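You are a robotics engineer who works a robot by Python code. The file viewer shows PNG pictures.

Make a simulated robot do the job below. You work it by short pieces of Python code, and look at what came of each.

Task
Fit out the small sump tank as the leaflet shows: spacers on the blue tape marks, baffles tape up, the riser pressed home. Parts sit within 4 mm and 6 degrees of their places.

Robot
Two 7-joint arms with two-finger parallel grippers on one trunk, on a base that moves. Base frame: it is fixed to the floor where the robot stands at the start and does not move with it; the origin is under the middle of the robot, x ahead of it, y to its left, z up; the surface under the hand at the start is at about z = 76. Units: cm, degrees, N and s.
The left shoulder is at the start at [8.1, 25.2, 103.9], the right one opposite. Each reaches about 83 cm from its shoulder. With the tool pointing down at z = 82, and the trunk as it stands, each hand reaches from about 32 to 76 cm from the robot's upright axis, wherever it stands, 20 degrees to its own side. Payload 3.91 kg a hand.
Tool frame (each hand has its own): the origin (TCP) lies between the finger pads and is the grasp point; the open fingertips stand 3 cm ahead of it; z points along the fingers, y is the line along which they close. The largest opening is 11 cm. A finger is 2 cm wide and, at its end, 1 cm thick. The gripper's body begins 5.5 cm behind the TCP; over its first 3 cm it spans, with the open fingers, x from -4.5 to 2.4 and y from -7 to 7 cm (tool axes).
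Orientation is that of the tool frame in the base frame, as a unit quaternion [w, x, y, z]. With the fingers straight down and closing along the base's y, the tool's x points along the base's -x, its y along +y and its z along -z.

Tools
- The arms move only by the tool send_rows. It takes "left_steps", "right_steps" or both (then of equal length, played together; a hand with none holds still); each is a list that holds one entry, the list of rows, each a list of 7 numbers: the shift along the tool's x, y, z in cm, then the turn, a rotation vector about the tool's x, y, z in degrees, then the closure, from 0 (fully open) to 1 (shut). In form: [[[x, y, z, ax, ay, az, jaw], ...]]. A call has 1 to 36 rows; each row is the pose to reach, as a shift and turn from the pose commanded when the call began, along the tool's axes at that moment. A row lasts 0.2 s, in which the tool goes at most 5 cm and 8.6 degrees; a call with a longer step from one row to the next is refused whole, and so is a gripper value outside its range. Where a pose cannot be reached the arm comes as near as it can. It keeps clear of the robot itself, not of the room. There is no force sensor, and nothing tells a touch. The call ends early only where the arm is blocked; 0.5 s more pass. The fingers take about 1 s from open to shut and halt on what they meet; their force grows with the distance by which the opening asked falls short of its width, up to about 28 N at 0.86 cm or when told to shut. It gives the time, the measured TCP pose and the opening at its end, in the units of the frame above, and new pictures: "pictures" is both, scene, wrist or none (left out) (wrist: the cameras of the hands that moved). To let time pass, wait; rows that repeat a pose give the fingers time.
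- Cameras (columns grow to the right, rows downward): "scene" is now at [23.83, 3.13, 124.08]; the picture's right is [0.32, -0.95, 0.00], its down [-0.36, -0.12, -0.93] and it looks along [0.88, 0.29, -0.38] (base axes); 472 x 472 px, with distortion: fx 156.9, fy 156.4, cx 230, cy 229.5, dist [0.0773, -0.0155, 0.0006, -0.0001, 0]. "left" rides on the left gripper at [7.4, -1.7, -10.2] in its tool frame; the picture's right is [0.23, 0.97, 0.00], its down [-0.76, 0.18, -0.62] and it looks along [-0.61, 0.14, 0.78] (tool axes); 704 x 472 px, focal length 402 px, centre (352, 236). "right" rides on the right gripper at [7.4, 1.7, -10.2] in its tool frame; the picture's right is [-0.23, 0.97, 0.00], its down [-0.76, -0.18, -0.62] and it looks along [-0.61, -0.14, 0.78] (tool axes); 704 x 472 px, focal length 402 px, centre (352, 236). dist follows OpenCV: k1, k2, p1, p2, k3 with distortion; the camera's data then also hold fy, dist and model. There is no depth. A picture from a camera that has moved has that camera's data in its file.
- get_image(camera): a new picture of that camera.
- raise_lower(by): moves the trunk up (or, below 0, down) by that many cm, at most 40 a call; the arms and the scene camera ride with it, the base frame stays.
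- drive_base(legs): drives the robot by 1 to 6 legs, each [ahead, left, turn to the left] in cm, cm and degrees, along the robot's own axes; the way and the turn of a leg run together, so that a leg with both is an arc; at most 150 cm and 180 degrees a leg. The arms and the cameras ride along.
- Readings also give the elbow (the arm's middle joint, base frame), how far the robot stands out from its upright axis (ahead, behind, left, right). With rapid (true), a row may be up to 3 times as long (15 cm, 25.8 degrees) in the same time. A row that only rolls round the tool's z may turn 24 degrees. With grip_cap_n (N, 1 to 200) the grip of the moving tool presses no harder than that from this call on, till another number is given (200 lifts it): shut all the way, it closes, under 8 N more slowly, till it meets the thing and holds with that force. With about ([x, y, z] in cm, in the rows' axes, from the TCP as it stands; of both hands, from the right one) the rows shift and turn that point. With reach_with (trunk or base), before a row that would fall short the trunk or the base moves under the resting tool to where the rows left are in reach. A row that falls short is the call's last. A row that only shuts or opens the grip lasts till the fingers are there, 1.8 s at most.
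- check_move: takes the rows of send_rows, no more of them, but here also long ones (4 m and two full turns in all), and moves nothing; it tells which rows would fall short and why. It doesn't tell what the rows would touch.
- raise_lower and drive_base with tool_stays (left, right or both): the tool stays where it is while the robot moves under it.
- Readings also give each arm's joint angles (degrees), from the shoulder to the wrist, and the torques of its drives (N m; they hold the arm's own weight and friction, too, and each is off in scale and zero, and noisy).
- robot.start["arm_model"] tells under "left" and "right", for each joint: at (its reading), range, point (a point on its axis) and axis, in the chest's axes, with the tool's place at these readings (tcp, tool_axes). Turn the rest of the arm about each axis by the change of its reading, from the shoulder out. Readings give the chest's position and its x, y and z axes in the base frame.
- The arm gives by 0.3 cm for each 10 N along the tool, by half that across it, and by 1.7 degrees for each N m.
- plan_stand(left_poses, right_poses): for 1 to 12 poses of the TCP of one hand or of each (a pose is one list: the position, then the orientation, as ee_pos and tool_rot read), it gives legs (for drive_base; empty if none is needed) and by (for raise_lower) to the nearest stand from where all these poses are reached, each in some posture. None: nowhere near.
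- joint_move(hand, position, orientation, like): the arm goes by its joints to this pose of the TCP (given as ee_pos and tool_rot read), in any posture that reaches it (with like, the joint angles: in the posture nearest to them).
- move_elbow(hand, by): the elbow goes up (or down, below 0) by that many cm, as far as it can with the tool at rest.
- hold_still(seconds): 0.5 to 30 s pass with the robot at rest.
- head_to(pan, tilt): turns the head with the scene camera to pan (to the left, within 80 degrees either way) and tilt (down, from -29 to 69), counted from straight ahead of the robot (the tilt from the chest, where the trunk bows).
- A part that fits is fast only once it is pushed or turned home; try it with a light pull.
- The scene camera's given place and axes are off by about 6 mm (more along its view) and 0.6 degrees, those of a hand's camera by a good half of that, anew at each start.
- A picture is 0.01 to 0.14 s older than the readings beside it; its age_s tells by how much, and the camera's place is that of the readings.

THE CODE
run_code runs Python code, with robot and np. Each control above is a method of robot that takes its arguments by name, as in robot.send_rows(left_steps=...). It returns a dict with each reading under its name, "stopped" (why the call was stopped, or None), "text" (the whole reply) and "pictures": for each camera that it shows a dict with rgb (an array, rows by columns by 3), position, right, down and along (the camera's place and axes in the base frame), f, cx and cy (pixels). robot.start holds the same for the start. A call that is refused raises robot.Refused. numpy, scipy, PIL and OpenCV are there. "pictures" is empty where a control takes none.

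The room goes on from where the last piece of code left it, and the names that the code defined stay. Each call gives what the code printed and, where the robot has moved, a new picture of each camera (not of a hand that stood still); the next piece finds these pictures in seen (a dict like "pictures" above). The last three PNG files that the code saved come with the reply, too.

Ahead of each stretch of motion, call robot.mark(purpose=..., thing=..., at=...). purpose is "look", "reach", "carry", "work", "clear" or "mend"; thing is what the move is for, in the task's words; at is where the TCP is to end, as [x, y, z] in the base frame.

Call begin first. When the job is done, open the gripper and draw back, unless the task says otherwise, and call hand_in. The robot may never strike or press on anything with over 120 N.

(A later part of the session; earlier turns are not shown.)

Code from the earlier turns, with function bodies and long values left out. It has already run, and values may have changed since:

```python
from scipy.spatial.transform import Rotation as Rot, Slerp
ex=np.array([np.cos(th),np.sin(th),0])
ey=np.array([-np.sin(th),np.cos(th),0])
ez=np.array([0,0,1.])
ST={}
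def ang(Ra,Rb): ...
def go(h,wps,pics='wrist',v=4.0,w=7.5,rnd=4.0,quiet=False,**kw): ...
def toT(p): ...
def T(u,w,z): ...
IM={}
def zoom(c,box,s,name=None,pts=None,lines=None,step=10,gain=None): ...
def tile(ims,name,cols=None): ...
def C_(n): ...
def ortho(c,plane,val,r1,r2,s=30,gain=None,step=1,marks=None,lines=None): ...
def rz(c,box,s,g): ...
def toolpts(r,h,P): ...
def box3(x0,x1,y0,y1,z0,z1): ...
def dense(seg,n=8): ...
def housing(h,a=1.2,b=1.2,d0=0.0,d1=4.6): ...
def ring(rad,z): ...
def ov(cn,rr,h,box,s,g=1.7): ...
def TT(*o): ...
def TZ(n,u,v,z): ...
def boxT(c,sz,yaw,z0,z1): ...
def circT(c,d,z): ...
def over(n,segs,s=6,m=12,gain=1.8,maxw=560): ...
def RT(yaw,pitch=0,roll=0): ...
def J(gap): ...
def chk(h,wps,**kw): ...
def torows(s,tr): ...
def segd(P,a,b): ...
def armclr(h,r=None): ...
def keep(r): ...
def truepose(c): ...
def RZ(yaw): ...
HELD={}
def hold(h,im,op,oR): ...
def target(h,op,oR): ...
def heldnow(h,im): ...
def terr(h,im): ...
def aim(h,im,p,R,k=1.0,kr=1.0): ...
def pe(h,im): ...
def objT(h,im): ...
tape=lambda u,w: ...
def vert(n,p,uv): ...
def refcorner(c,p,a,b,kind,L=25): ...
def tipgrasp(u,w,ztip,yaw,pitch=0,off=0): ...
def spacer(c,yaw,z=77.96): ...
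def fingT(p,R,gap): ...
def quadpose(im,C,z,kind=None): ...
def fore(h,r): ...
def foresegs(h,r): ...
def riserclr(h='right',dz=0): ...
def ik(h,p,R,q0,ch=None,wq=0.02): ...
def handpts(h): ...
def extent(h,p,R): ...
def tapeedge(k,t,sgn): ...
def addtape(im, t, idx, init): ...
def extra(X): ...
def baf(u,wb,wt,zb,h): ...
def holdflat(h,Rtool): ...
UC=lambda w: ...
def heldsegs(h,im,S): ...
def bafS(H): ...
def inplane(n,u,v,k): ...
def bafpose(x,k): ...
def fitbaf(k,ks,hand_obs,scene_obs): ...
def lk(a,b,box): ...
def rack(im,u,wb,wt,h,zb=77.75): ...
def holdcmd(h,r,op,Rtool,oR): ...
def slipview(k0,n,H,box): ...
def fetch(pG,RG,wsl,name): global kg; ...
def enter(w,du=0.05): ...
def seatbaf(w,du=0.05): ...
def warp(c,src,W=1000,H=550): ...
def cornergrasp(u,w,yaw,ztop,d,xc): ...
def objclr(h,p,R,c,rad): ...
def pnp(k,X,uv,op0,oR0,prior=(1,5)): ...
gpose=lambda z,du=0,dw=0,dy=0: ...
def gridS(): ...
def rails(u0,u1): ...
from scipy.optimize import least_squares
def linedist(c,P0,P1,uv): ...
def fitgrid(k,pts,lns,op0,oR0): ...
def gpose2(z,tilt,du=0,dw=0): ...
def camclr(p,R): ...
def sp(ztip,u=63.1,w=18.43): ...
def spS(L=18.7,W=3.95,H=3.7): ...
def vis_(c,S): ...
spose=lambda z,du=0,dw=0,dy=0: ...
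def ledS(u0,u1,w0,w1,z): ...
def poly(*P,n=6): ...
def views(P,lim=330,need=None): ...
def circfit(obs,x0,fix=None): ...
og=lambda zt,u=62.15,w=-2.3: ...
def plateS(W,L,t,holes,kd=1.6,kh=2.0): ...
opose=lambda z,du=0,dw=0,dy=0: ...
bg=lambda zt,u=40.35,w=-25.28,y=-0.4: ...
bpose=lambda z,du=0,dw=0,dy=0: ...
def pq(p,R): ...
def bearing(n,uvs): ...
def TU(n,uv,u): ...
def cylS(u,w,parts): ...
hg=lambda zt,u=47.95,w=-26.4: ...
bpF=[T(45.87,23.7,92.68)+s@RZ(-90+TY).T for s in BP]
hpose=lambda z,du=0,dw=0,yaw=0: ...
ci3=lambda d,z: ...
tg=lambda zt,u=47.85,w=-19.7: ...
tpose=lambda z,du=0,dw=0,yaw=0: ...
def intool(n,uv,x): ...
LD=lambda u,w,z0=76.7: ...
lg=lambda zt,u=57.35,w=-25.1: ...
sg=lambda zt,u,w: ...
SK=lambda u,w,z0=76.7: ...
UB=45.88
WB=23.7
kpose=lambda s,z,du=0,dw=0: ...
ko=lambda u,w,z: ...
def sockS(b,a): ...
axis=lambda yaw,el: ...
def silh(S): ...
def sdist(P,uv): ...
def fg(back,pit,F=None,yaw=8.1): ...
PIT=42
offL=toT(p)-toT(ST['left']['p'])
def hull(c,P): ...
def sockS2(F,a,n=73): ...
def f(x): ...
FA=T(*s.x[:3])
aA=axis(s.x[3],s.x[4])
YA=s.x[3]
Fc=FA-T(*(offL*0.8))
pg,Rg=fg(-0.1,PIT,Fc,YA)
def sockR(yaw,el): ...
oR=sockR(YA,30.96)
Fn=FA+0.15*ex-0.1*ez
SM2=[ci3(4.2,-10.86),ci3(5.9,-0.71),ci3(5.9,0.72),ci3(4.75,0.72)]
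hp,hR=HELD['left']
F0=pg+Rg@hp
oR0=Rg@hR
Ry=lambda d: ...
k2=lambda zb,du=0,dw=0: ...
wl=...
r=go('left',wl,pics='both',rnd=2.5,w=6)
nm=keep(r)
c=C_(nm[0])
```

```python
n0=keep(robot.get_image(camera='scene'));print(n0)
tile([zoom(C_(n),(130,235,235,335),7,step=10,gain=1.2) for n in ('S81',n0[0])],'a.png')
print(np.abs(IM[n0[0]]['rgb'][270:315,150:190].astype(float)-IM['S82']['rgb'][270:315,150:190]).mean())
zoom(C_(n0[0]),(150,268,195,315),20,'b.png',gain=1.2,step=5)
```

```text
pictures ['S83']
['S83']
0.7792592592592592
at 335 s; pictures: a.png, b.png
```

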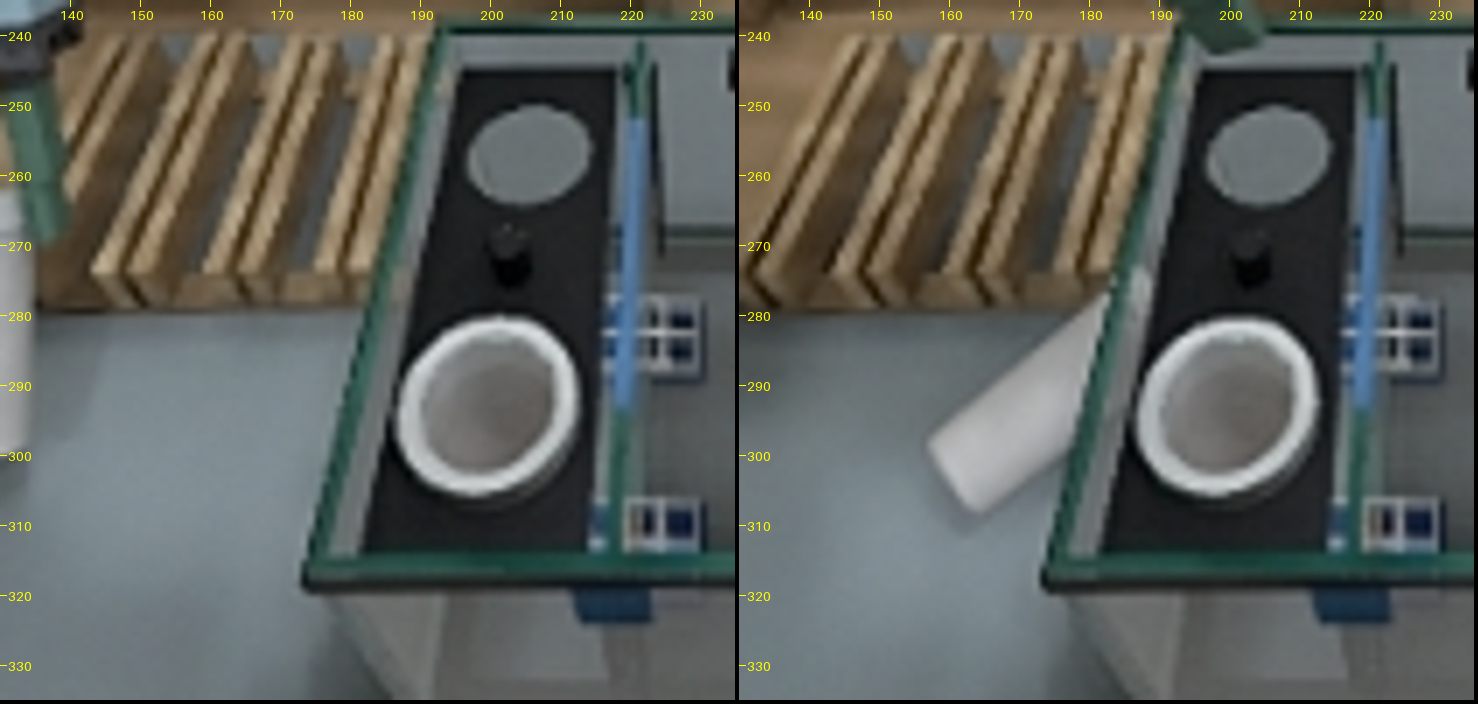

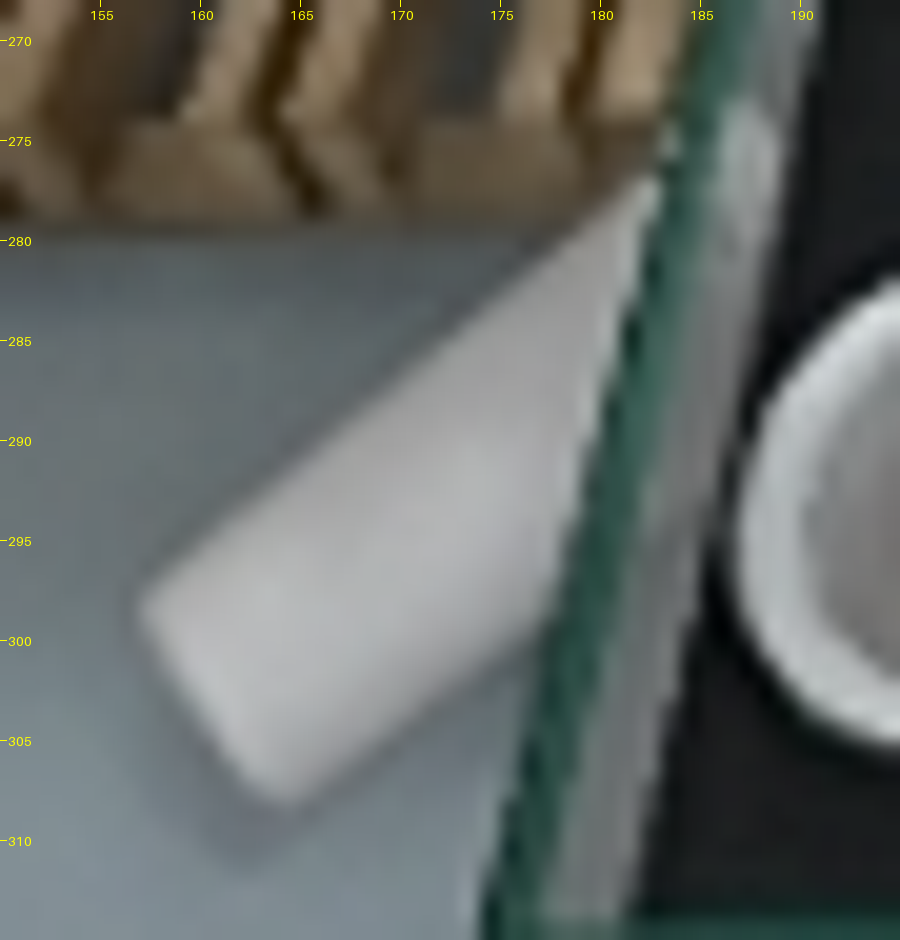

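```python
cS=C_('S83')
bodyp2=[(157,298.2),(165,291),(172,285.2),(180,278.6),(159.7,303),(162,306.4),(165,308.2),(170,304.7),(176.8,299.7)];flp2=[(183.2,274.8),(186.5,273)]
def f(x):
    el=x[3];a=axis(x[2],el);b=T(x[0],x[1],76.7+2.125*np.cos(np.radians(el)));S=sockS2(b+10.86*a,a)
    H0=hull(cS,np.concatenate(S[:2]));H1=hull(cS,np.concatenate(S[2:]))
    return [sdist(H0,np.array(p)) for p in bodyp2]+[sdist(H1,np.array(p))*0.5 for p in flp2]+[(el-4.7)/3]
s=least_squares(f,[44,38,-45,5]);x=s.x;print(x,s.fun.round(1))
aA=axis(x[2],x[3]);bA=T(x[0],x[1],76.7+2.125*np.cos(np.radians(x[3])));FA=bA+10.86*aA;YA=x[2];print(toT(FA))
S=sockS2(FA,aA);Q=np.array([toT(q) for q in np.concatenate(S)]);print(Q.min(0),Q.max(0))
zoom(cS,(150,262,205,315),16,'b.png',gain=1.2,step=5,lines=vis_(cS,S))
```

```text
[ 43.98  38.61 -47.37   4.56] [-0.   0.1  0.2  0.2 -0.1  0.  -0.2  0.1  0.3  0.2 -0.4 -0. ]
[51.32 30.64 79.68]
[42.42 28.11 76.68] [53.98 40.05 82.68]
at 335 s; pictures: b.png
```

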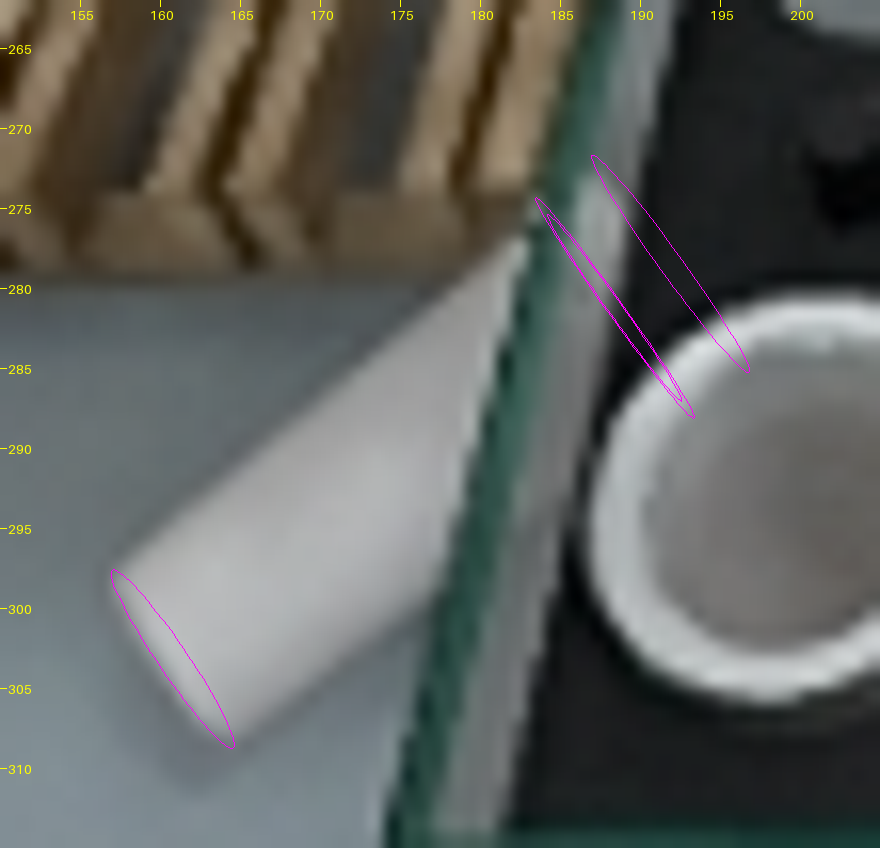

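```python
def bodygrasp(b,a,s=5.8,roll=5,over=1.7,back=0):
    side=np.cross(ez,a);side/=np.linalg.norm(side);n=np.cross(a,side)
    up=n*np.cos(np.radians(roll))+side*np.sin(np.radians(roll))
    z=-up;x=-a;R=np.c_[x,np.cross(z,x),z]
    return b+a*s+z*(over-3-back),R
p,R=bodygrasp(bA,aA);print(toT(p),np.linalg.det(R),'lean',(np.array([ex,ey,ez])@-R[:,2]).round(2));extent('left',p,R)
print([toT(x).round(1).tolist() for s_ in fingT(p,R,6.2) for x in s_[:4]])
wl=[(T(49,36,104),RT(-60,6),J(6.3)),bodygrasp(bA,aA,back=14)+(J(6.3),3),bodygrasp(bA,aA,back=6)+(J(6.3),2.5)]
chk('left',wl+[(p,R,None)])
def level(u,w,z,yaw=-90): return T(u,w,z),RT(yaw,90)
for yw in (-90,-75):
    chk('left',wl+[(p,R,None),(T(45,42,92),RT(-55,30),None),level(46,42,95,-65)+(None,),level(49,36,104,yw)+(None,),level(51.55,25,104,yw)+(None,),level(51.55,25,96.9,yw)+(None,)])
extent('left',*level(51.55,25,96.9))
```

```text
[47.91 34.51 80.57] 1.0 lean [0.01 0.12 0.99]
 hand spans [39.04 29.51 85.34] [53.92 42.5  93.04]
[[46.3, 31.3, 77.9], [44.9, 32.8, 77.8], [44.2, 32.1, 77.9], [45.5, 30.7, 78.0], [50.8, 35.5, 77.4], [49.5, 37.0, 77.2], [50.2, 37.6, 77.2], [51.6, 36.2, 77.3]]
left 13 every row is in reach
left 31 every row is in reach
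left 31 every row is in reach
 hand spans [45.75 30.5  86.81] [ 57.35  37.92 101.4 ]
at 335 s; pictures: scene
```

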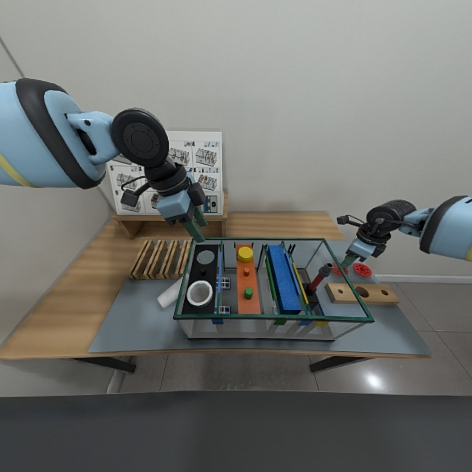

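```python
robot.mark(purpose='mend',thing='sock',at=[float(x) for x in p])
r=go('left',wl,pics='both',rnd=3);nm=keep(r);print(nm,r['stands out']);armclr('left')
c=C_(nm[1]);zoom(c,(200,0,520,320),3,'a.png',lines=vis_(c,sockS2(FA,aA)),step=20,gain=1.2)
p,R=truepose(IM[nm[1]]);offL=toT(p)-toT(ST['left']['p']);print('offset L',offL)
```

```text
left pos [31.67 50.52 86.49] err [-0.06  0.18 -0.04] ang 0.13 gap 6.29 q [127.9, 44.3, -120.2, 116.8, 90.8, -60.4, 21.5] tq [14.8, 0.2, 6.24, 0.89, -0.07, 0.11, -0.14] elb [10.64, 71.93, 117.78]
t 338.3 stopped None chest [2.45, 18.55, 115.02]
pictures ['S84', 'L68']
['S84', 'L68'] [61.6, 28.9, 54.1, 59.6]
 arm: elbow [ 36.  63. 118.] wrist [ 48.  38. 105.] forearm axis to rim 13.6 TCP [47.98 35.4  86.49]
offset L [-0.02 -0.07  0.07]
at 338 s; pictures: scene, left, a.png
```

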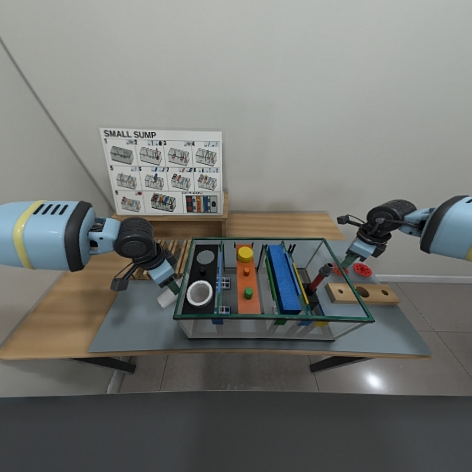

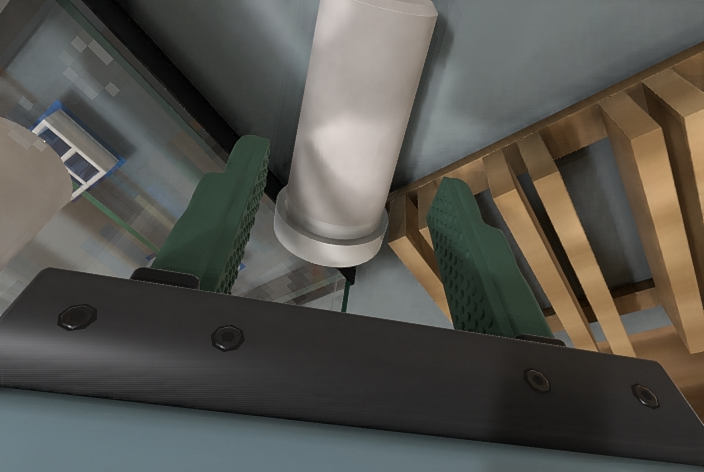

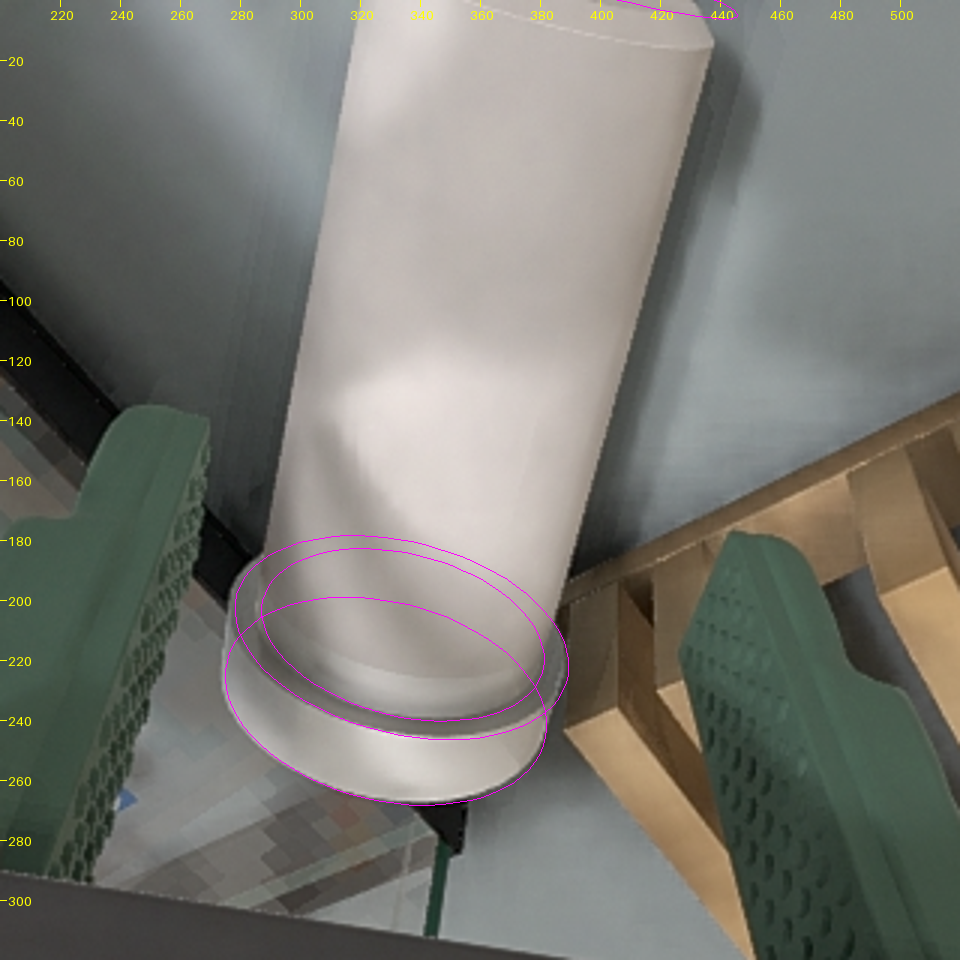

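```python
print('rack base edge',[TZ('L68',*uv,76.7).round(2) for uv in((395,192),(520,130))],'ridge top corners',[TZ('L68',*uv,81.2).round(2) for uv in((388,243),(406,236),(494,199),(515,189))])
print('tank base',[TZ('L68',*uv,76.7).round(2) for uv in((200,94),(287,186))])
cL=C_('L68')
def bodyS(b,a,d0,d1):
    e1=np.cross(a,[0,0,1.]);e1/=np.linalg.norm(e1);e2=np.cross(a,e1)
    return [np.array([b+a*z+d/2*(np.cos(t)*e1+np.sin(t)*e2) for t in np.linspace(0,2*np.pi,73)]) for d,z in((d0,-1),(d1,10.15),(5.9,10.15),(5.9,11.58))]
def f(x):
    a=axis(x[2],x[3]);F=T(x[0],x[1],79.66);S=bodyS(F-10.86*a,a,x[4],x[5])
    Hb=hull(cL,np.concatenate(S[:2]));Hf=hull(cL,np.concatenate(S[2:]))
    return [sdist(Hb,np.array(p)) for p in((318.5,5),(303,95),(289,178),(436,20),(410,115),(390,200))]+[sdist(Hf,np.array(p)) for p in((274,220),(340,267.5),(388.5,222),(300,258))]+[(x[3]-3.5)/1]
s=least_squares(f,[51.32,30.64,-47.4,4,4.5,5]);x=s.x;print(x.round(2),s.fun.round(1))
aA=axis(x[2],x[3]);FA=T(x[0],x[1],79.66);bA=FA-10.86*aA;print(toT(bA))
pg,Rg=bodygrasp(bA-T(*(offL*0.5)),aA,s=5.9);extent('left',pg,Rg);print([toT(x_).round(1).tolist() for s_ in fingT(pg,Rg,6.0) for x_ in s_[:4]])
```

```text
rack base edge [array([53.19, 33.3 , 76.7 ]), array([53.09, 40.6 , 76.7 ])] ridge top corners [array([53.02, 33.12, 81.2 ]), array([53.05, 34.12, 81.2 ]), array([53.05, 38.54, 81.2 ]), array([52.99, 39.49, 81.2 ])]
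tank base [array([42.87, 27.79, 76.7 ]), array([49.58, 27.99, 76.7 ])]
[ 51.26  30.64 -46.02   3.6    4.27   5.24] [ 0.3 -0.2 -0.9  0.2 -0.8  1.5  1.2 -0.2 -0.5  0.1  0.1]
[43.73 38.44 78.98]
 hand spans [38.97 29.24 85.42] [53.9  42.06 93.22]
[[46.3, 31.3, 77.9], [44.9, 32.7, 77.8], [44.2, 32.0, 77.9], [45.6, 30.6, 78.0], [50.7, 35.4, 77.4], [49.3, 36.8, 77.3], [50.0, 37.5, 77.2], [51.4, 36.1, 77.3]]
at 338 s; pictures: none, as the robot has not moved
```

```python
r=go('left',[(pg,Rg,J(6.1))],pics=None,v=1.2);armclr('left')
r=go('left',[(pg,Rg,J(4.0))],pics='wrist');nm=keep(r);print(nm)
c=C_(nm[0]);zoom(c,(200,0,520,330),2.8,'a.png',lines=vis_(c,sockS2(FA,aA)),step=20,gain=1.2)
```

```text
left pos [31.99 49.67 80.73] err [0.06 0.15 0.12] ang 0.43 gap 6.17 q [121.7, 40.2, -123.1, 112.5, 85.3, -55.4, 25.2] tq [14.52, 0.35, 6.31, 1.38, -0.15, 0.17, -0.11] elb [12.76, 71.04, 114.75]
t 339.9 stopped None chest [2.45, 18.58, 114.83]
 arm: elbow [ 38.  61. 115.] wrist [48. 37. 99.] forearm axis to rim 9.3 TCP [47.97 34.49 80.73]
left pos [31.99 49.63 80.76] err [0.06 0.11 0.15] ang 0.16 gap 4.53 q [121.8, 39.9, -123.1, 112.6, 85.1, -55.8, 25.6] tq [14.97, 0.77, 6.08, 1.28, 0.0, 0.19, -0.19] elb [13.06, 70.46, 114.95]
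t 340.8 stopped None chest [2.46, 18.55, 114.83]
pictures ['L69']
['L69']
at 341 s; pictures: scene, left, a.png
```

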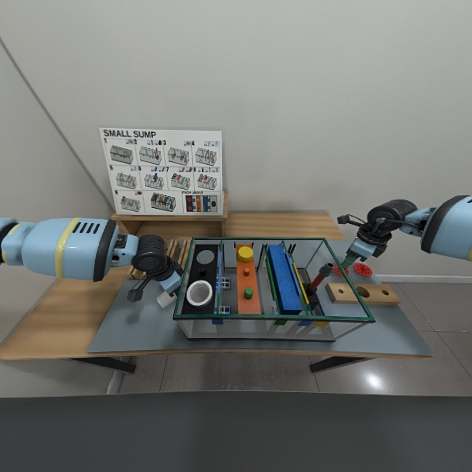

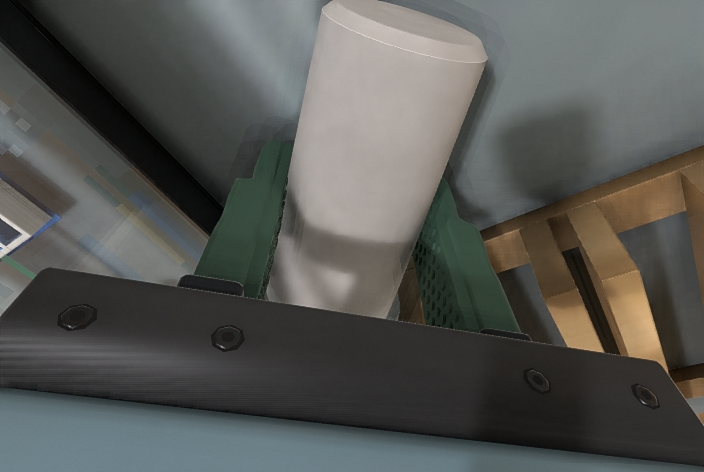

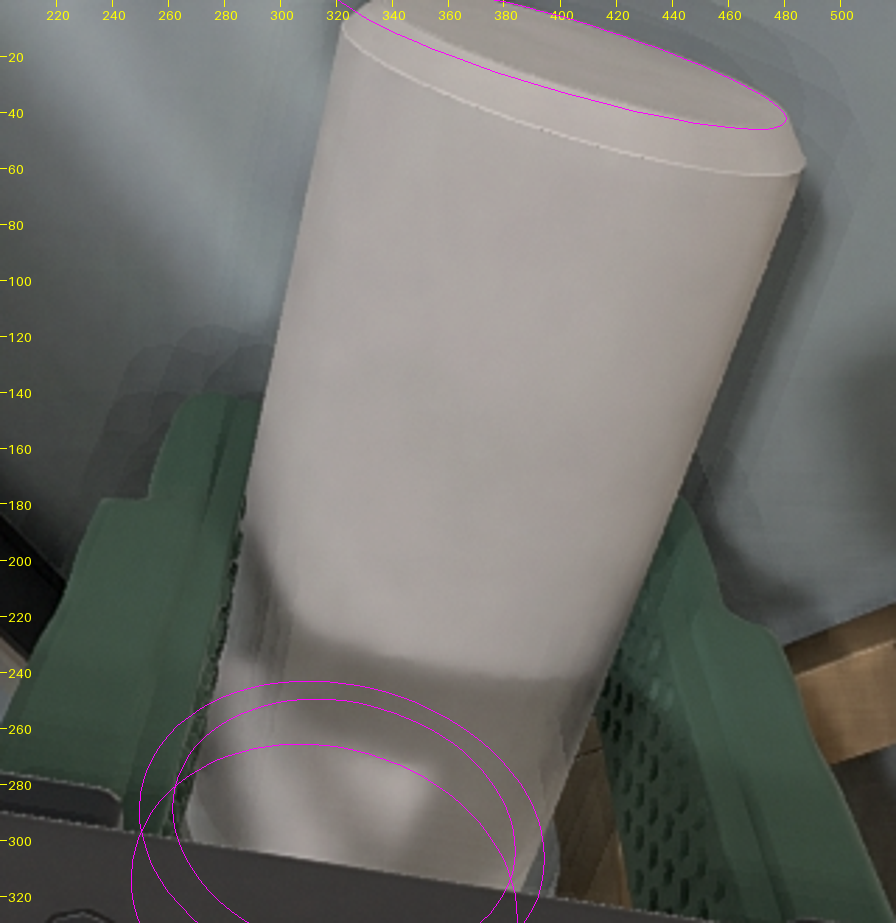

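```python
up=-Rg[:,2]
robot.mark(purpose='carry',thing='sock',at=[float(x) for x in T(51.55,25,96.9)])
wl=[(pg+ez*1.0+ey*0.3-ex*0.15,Rg,None,0.5),(pg+ez*6+ey*2.5-ex*1.5,Rg,None,1.5),(T(45,41,91),RT(-55,35),None,2),level(46,41,96,-68)+(None,2)]
chk('left',wl+[level(49,36,104)+(None,)])
r=go('left',wl,pics='both',rnd=2,w=5);nm=keep(r);print(nm,r['stands out']);armclr('left')
```

```text
left 21 every row is in reach
left pos [27.79 55.08 96.13] err [0.02 0.07 0.13] ang 0.21 gap 4.53 q [15.5, 48.7, 3.6, 119.3, 130.1, -49.4, -75.6] tq [6.43, 8.53, 5.26, 5.7, 0.96, 0.41, -0.1] elb [-15.5, 65.46, 92.03]
t 347.9 stopped None chest [2.34, 18.54, 114.95]
pictures ['S85', 'L70']
['S85', 'L70'] [61.6, 29.0, 58.1, 59.7]
 arm: elbow [ 9. 67. 92.] wrist [39. 59. 96.] forearm axis to rim 30.6 TCP [46.04 41.06 96.13]
at 348 s; pictures: scene, left
```

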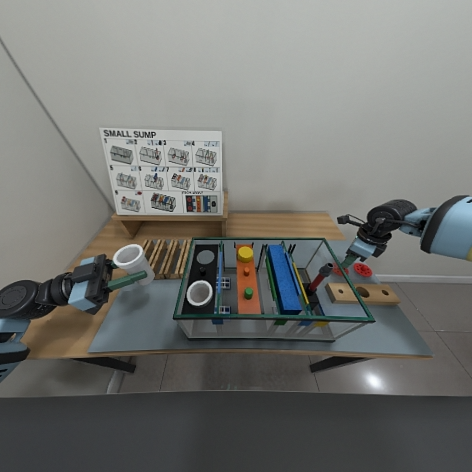

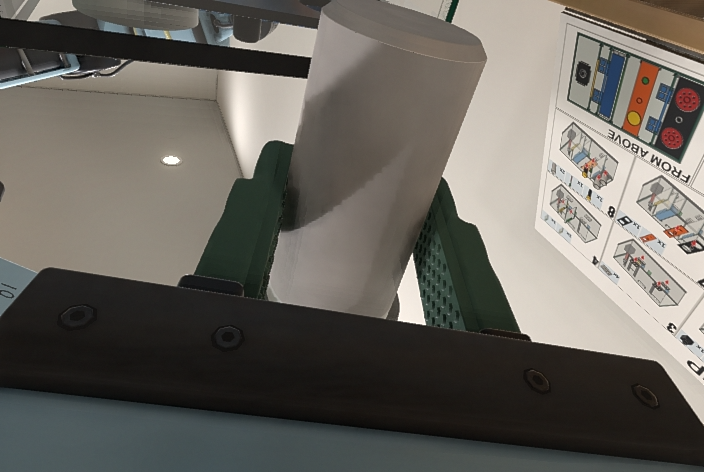

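```python
cL=C_('L70');p0,R0=truepose(IM['L70'])
def circ3(cn,a,d,n=145):
    e1=np.cross(a,R0[:,1]);e1/=np.linalg.norm(e1);e2=np.cross(a,e1);t=np.linspace(0,2*np.pi,n)[:-1,None]
    return cn+d/2*(np.cos(t)*e1+np.sin(t)*e2)
def model(x):
    a=R0@np.array([-1,np.radians(x[3]),np.radians(x[4])]);a/=np.linalg.norm(a);b=p0+R0@x[:3];return b,a
def f(x):
    b,a=model(x);C1=circ3(b+a*0.4,a,x[5]);C2=circ3(b+a*9,a,x[5])
    H1=hull(cL,C1);Hb=hull(cL,np.r_[C1,C2])
    return [sdist(H1,np.array(q)) for q in((321.5,10),(360,33.5),(400,48),(440,58.5),(470,62),(487,57))]+[sdist(Hb,np.array(q)) for q in((310,68),(295,140),(470,103),(440,180),(415,245),(392,305))]+[(x[5]-4.66)/0.02,x[4]/1.5]
s=least_squares(f,[5.9,0,1.4,0,0,4.66]);print(s.x.round(2),s.fun.round(1))
b,a=model(s.x);e1=np.cross(R0[:,1],a);e1/=np.linalg.norm(e1);oR=np.c_[e1,np.cross(a,e1),a]
hold('left','L70',b,oR);print(Rot.from_matrix(RZ(0).T@oR).as_euler('xyz',degrees=True))
SM3=[ci3(4.25,0),ci3(4.66,0.4),ci3(5.9,10.15),ci3(5.9,11.58),ci3(4.75,11.58)]
zoom(cL,(240,0,520,330),2.8,'a.png',lines=vis_(cL,heldsegs('left','L70',SM3)),step=20,gain=1.2)
c=C_('S85');zoom(c,(90,230,170,305),10,'b.png',lines=vis_(c,heldsegs('left','L70',SM3)),gain=1.2)
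```

```text
[ 5.85  0.08  1.7   0.32 -2.97  4.65] [ 0.2 -1.3  0.5  1.2 -0.1  0.3 -1.9  1.7 -1.1 -0.7  0.   1.5 -0.3 -2. ]
in hand [5.85 0.08 1.7 ]
[  0.03  -3.19 -67.96]
at 348 s; pictures: a.png, b.png
```

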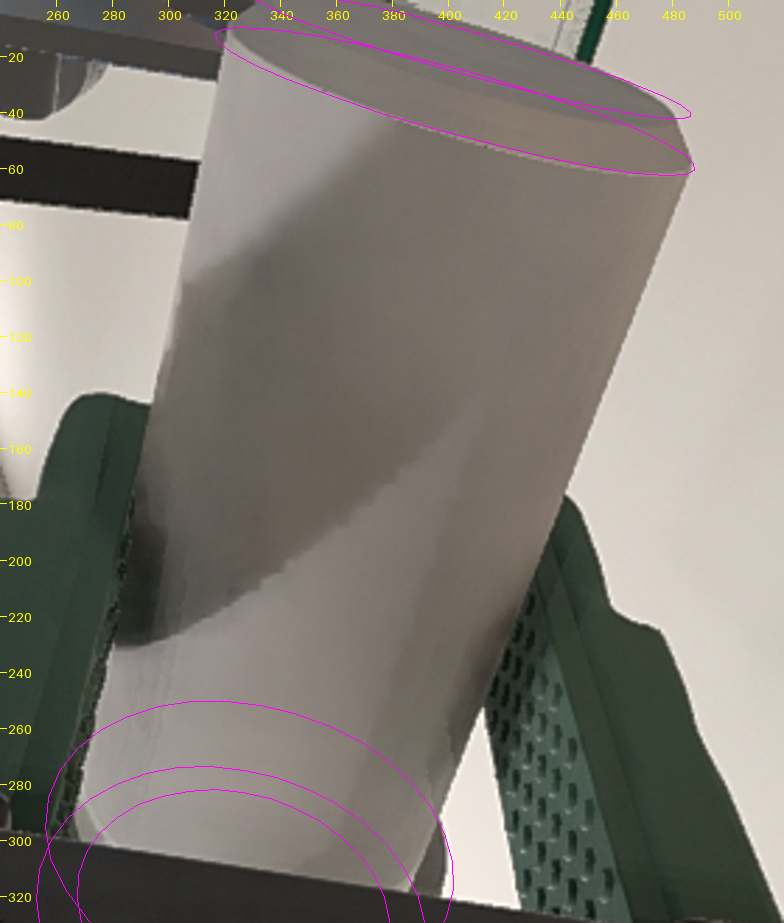

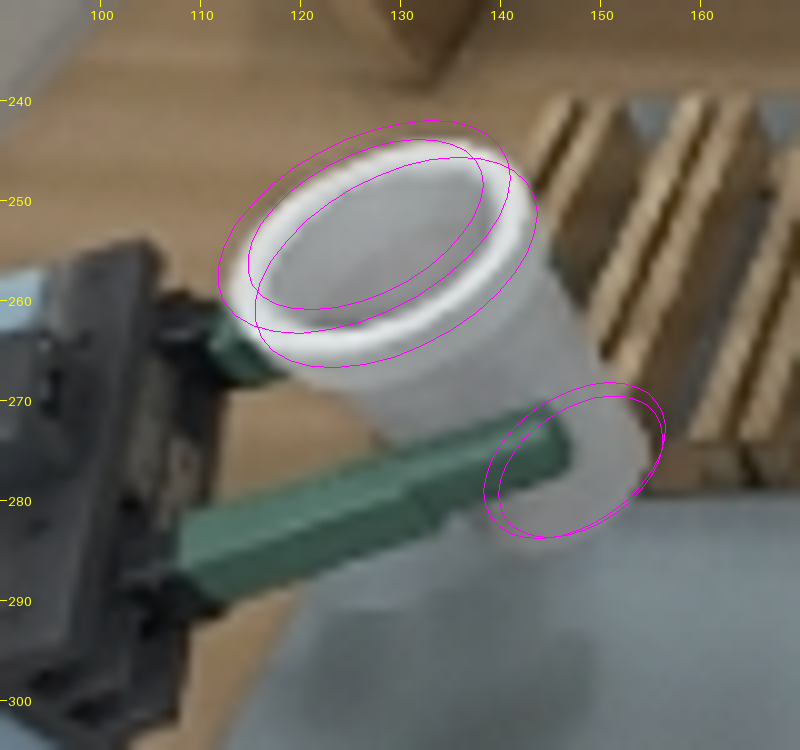

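```python
a_=np.array([-1,0.004,-0.012]);a_/=np.linalg.norm(a_);e1=np.cross([0,1,0],a_);e1/=np.linalg.norm(e1)
HELD['left']=(np.array([5.88,0.08,1.52]),np.c_[e1,np.cross(a_,e1),a_])
k3=lambda zb,du=0,dw=0:target('left',T(UB+5.63+0.03+du,WB-0.05+dw,zb),RZ(-90))
print(ang(k3(94)[1],RT(-90,90)),toT(k3(91.1)[0]));extent('left',*k3(91.1))
wl=[target('left',T(49,35,97.8),RZ(-80))+(None,2.2),k3(97.6)+(None,2.2),k3(93.9)+(None,1.2)]
chk('left',wl+[k3(91.1)+(None,)])
r=go('left',wl,pics='both',rnd=1.5,w=5);nm=keep(r);print(nm,r['stands out']);armclr('left');objT('left',nm[1])
c=C_(nm[1]);zoom(c,(200,0,560,200),2.8,'a.png',lines=vis_(c,heldsegs('left',nm[1],SM3))+[(x,(0,255,255)) for x in vis_(c,bpF)],step=20,gain=1.3)
c=C_(nm[0]);zoom(c,(170,205,235,285),11,'b.png',gain=1.5,step=10,lines=vis_(c,heldsegs('left',nm[1],SM3))+[(x,(0,255,255)) for x in vis_(c,bpF)])
```

```text
0.7247033094719622 [51.44 25.1  97.  ]
 hand spans [45.63 30.54 87.04] [ 57.25  38.11 101.63]
left 14 every row is in reach
left pos [38.76 42.14 99.83] err [ 0.1  -0.06  0.03] ang 0.34 gap 4.53 q [55.3, 35.5, -30.1, 106.4, 121.7, -56.5, -64.7] tq [12.66, 4.12, 5.31, 5.24, 1.07, 0.47, -0.19] elb [2.41, 65.51, 90.69]
t 351.2 stopped None chest [2.33, 18.53, 115.0]
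pictures ['S86', 'L71']
['S86', 'L71'] [61.6, 28.9, 51.2, 59.6]
 arm: elbow [26. 60. 91.] wrist [ 51.  44. 100.] forearm axis to rim 16.6 TCP [51.51 25.   99.83]
held at [51.68 23.63 94.06] rot [  0.31  -0.43 -89.82]
at 351 s; pictures: scene, left, a.png, b.png
```

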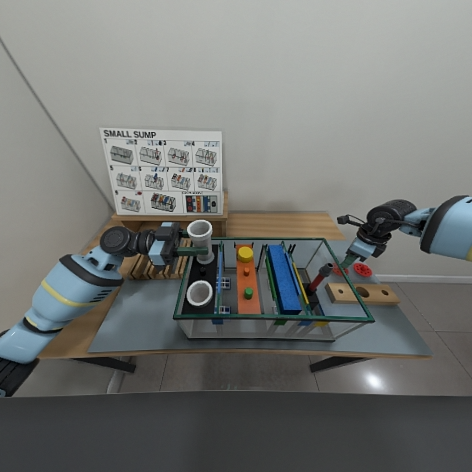

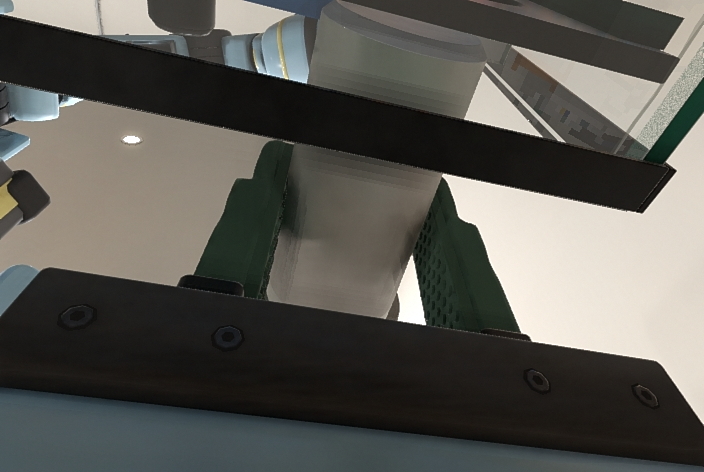

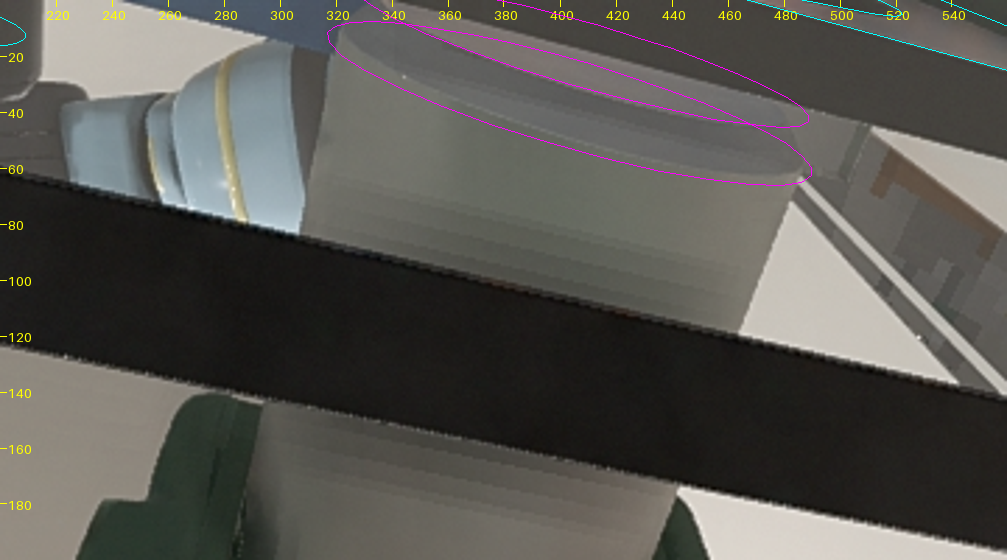

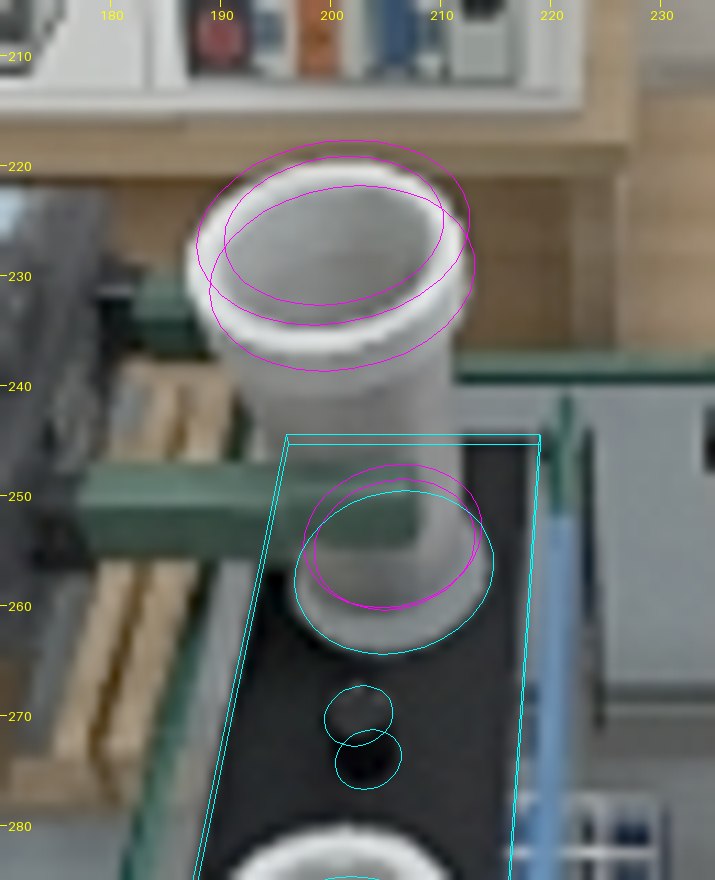

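```python
r=go('left',[k3(91.05,0.0,0.0)+(None,0.6)],pics='both');nm=keep(r);print(nm,r['stands out']);objT('left',nm[1])
c=C_(nm[0]);zoom(c,(170,215,235,285),12,'b.png',gain=1.5,step=10,lines=vis_(c,heldsegs('left',nm[1],SM3))+[(x,(0,255,255)) for x in vis_(c,bpF)])
```

```text
left pos [38.75 42.27 97.  ] err [0.09 0.07 0.05] ang 0.34 gap 4.53 q [52.6, 34.3, -29.9, 104.0, 121.6, -57.8, -68.9] tq [12.29, 4.29, 4.14, 5.09, 0.53, 0.18, -0.21] elb [2.16, 64.31, 89.67]
t 352.6 stopped None chest [2.32, 18.53, 115.0]
pictures ['S87', 'L72']
['S87', 'L72'] [61.6, 29.0, 50.6, 59.6]
held at [51.6  23.63 91.28] rot [  0.27  -0.46 -89.81]
at 353 s; pictures: scene, left, b.png
```

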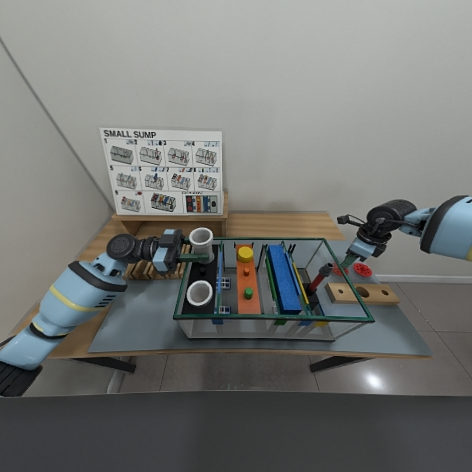

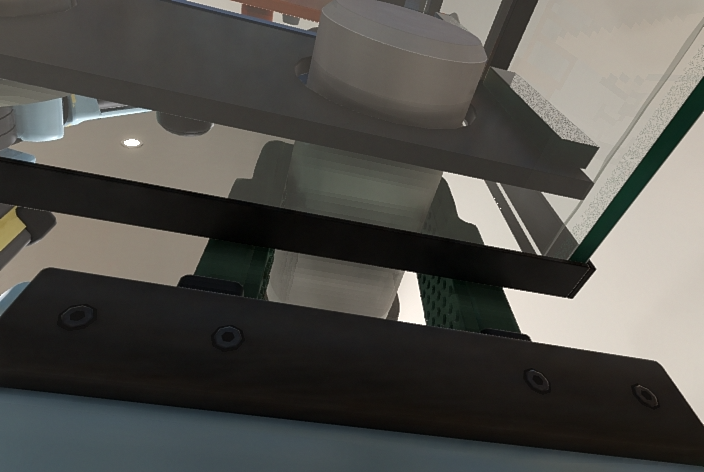

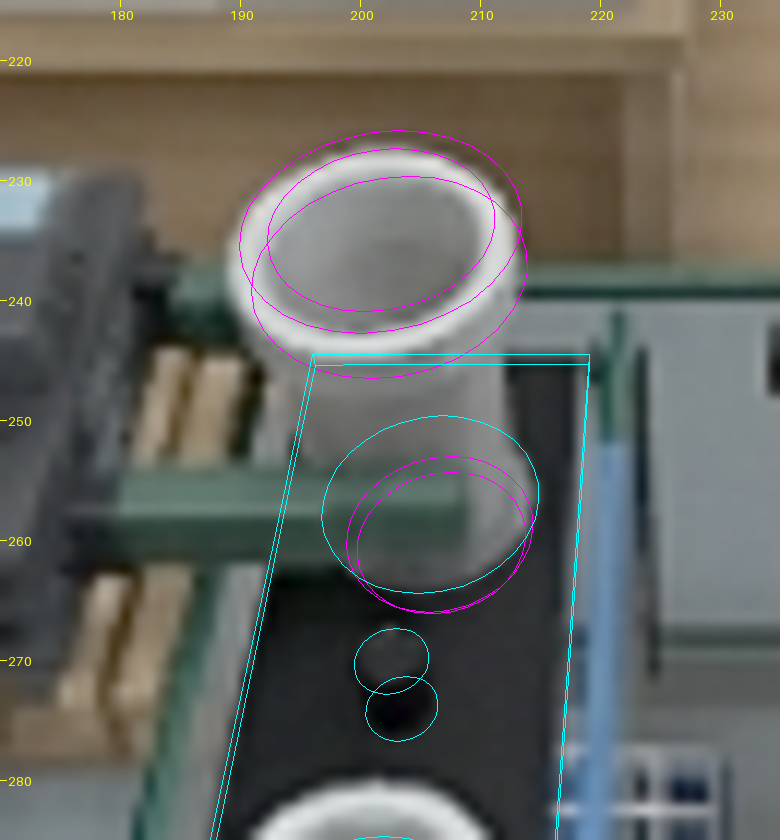

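```python
p,R=ST['left']['p'].copy(),ST['left']['R'].copy()
r=go('left',[(p,R,J(5.15))],pics='both');nm=keep(r);print(nm)
c=C_(nm[0]);zoom(c,(170,215,235,285),12,'b.png',gain=1.5,step=10,lines=vis_(c,SK(51.53,23.7,98.0-10.15)))
```

```text
left pos [38.73 42.25 96.98] err [0.07 0.05 0.03] ang 0.19 gap 5.11 q [52.8, 34.4, -30.1, 104.0, 121.5, -57.8, -68.5] tq [11.68, 3.93, 4.19, 4.7, 0.36, 0.15, -0.28] elb [2.16, 64.31, 89.67]
t 353.1 stopped None chest [2.31, 18.52, 115.0]
pictures ['S88', 'L73']
['S88', 'L73']
at 353 s; pictures: scene, left, b.png
```

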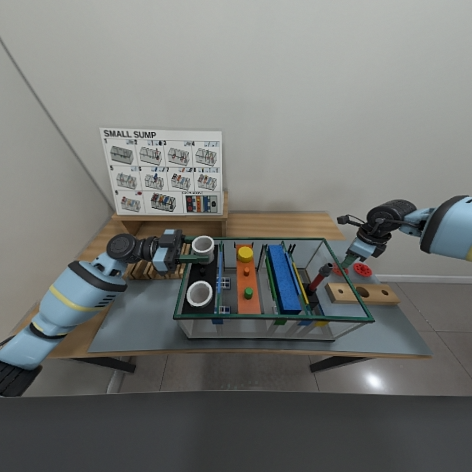

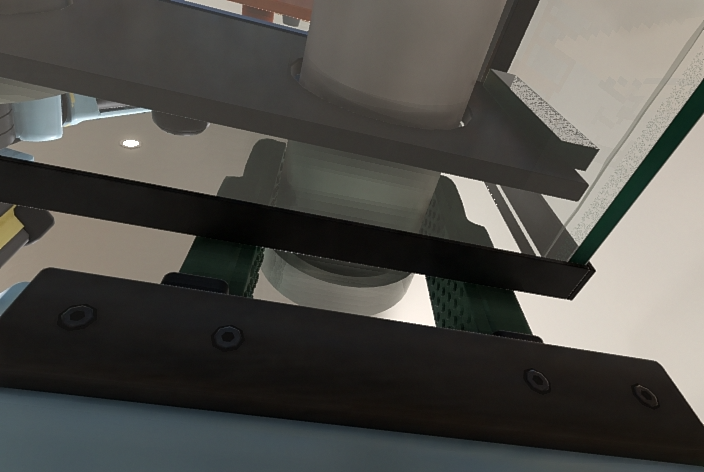

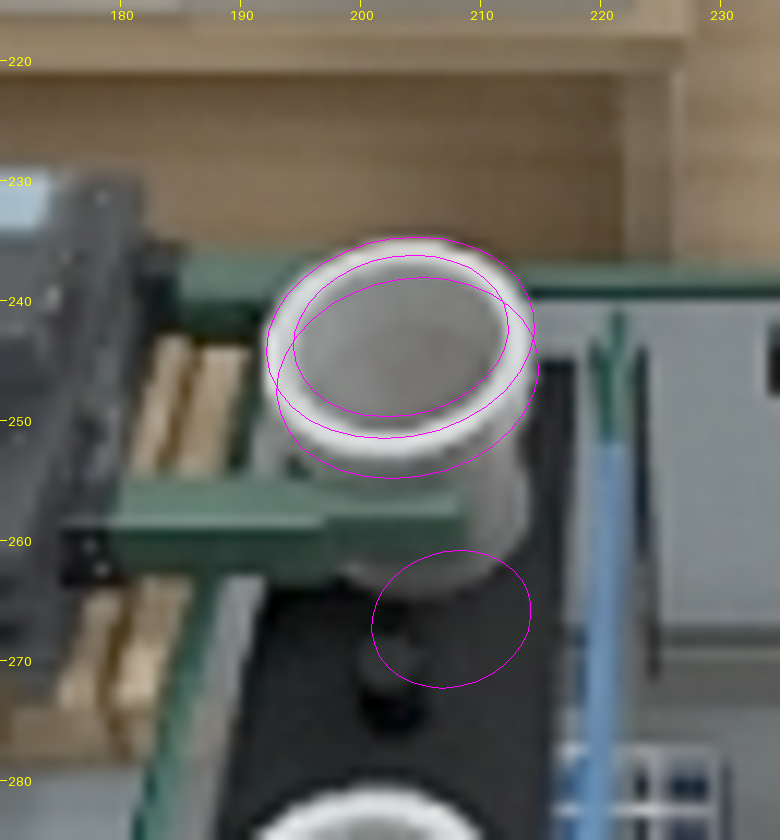

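```python
robot.mark(purpose='clear',thing='sock',at=[float(x) for x in T(47,44,101)])
r=go('left',[(p,R,J(6.8))],pics='scene');nm=keep(r);print(nm)
c=C_(nm[0]);zoom(c,(170,225,235,315),10,'b.png',gain=1.5,step=10,lines=vis_(c,SK(51.53,23.7,93.12-10.15)[1:]+SK(40.3,23.72,93.12-10.15)[1:]))
```

```text
left pos [38.65 42.19 97.05] err [-0.01 -0.01  0.1 ] ang 0.21 gap 6.81 q [52.8, 34.5, -30.1, 104.1, 121.4, -57.7, -68.3] tq [12.54, 3.57, 5.3, 4.52, 0.75, 0.8, -0.22] elb [1.96, 64.37, 89.82]
t 353.8 stopped None chest [2.29, 18.52, 114.99]
pictures ['S89']
['S89']
at 354 s; pictures: scene, left, b.png
```

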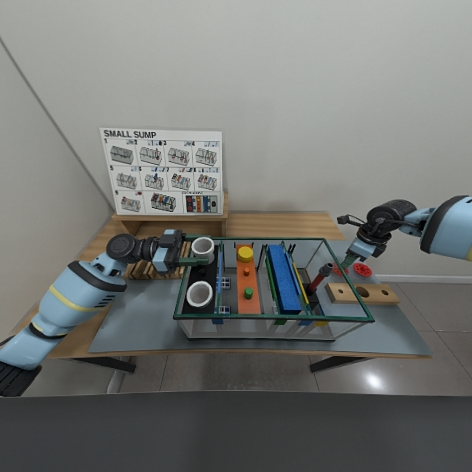

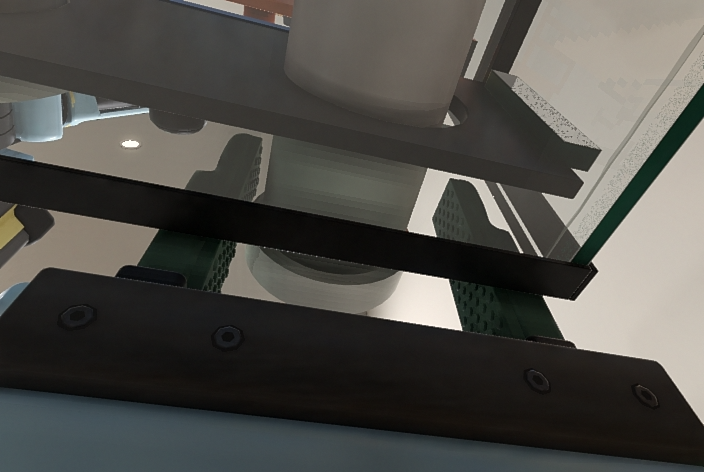

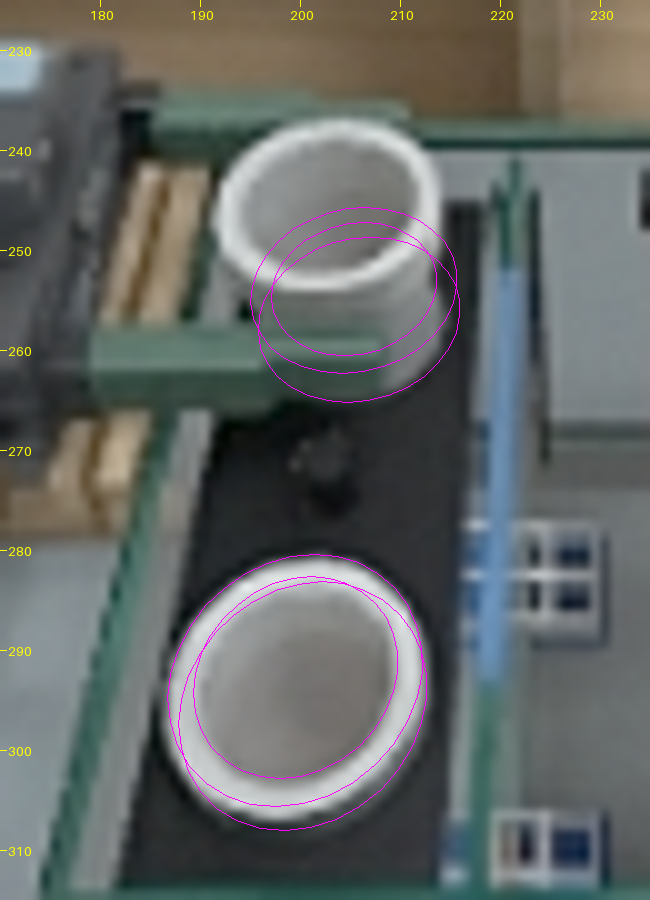

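```python
r=go('left',[(p,R,J(8.6))],pics='scene');nm=keep(r);print(nm)
c=C_(nm[0]);zoom(c,(170,225,235,315),10,'b.png',gain=1.5,step=10,lines=vis_(c,SK(51.53,23.7,93.12-10.15)[1:]+SK(40.3,23.72,93.12-10.15)[1:]))
```

```text
left pos [37.98 42.05 97.06] err [-0.68 -0.15  0.11] ang 0.51 gap 8.24 q [52.1, 34.9, -30.1, 105.3, 121.3, -57.3, -67.7] tq [15.0, 4.55, 7.87, 0.75, -1.09, 3.94, -0.25] elb [1.61, 64.84, 89.85]
t 354.5 stopped None chest [2.18, 18.59, 114.98]
pictures ['S90']
['S90']
at 355 s; pictures: scene, left, b.png
```

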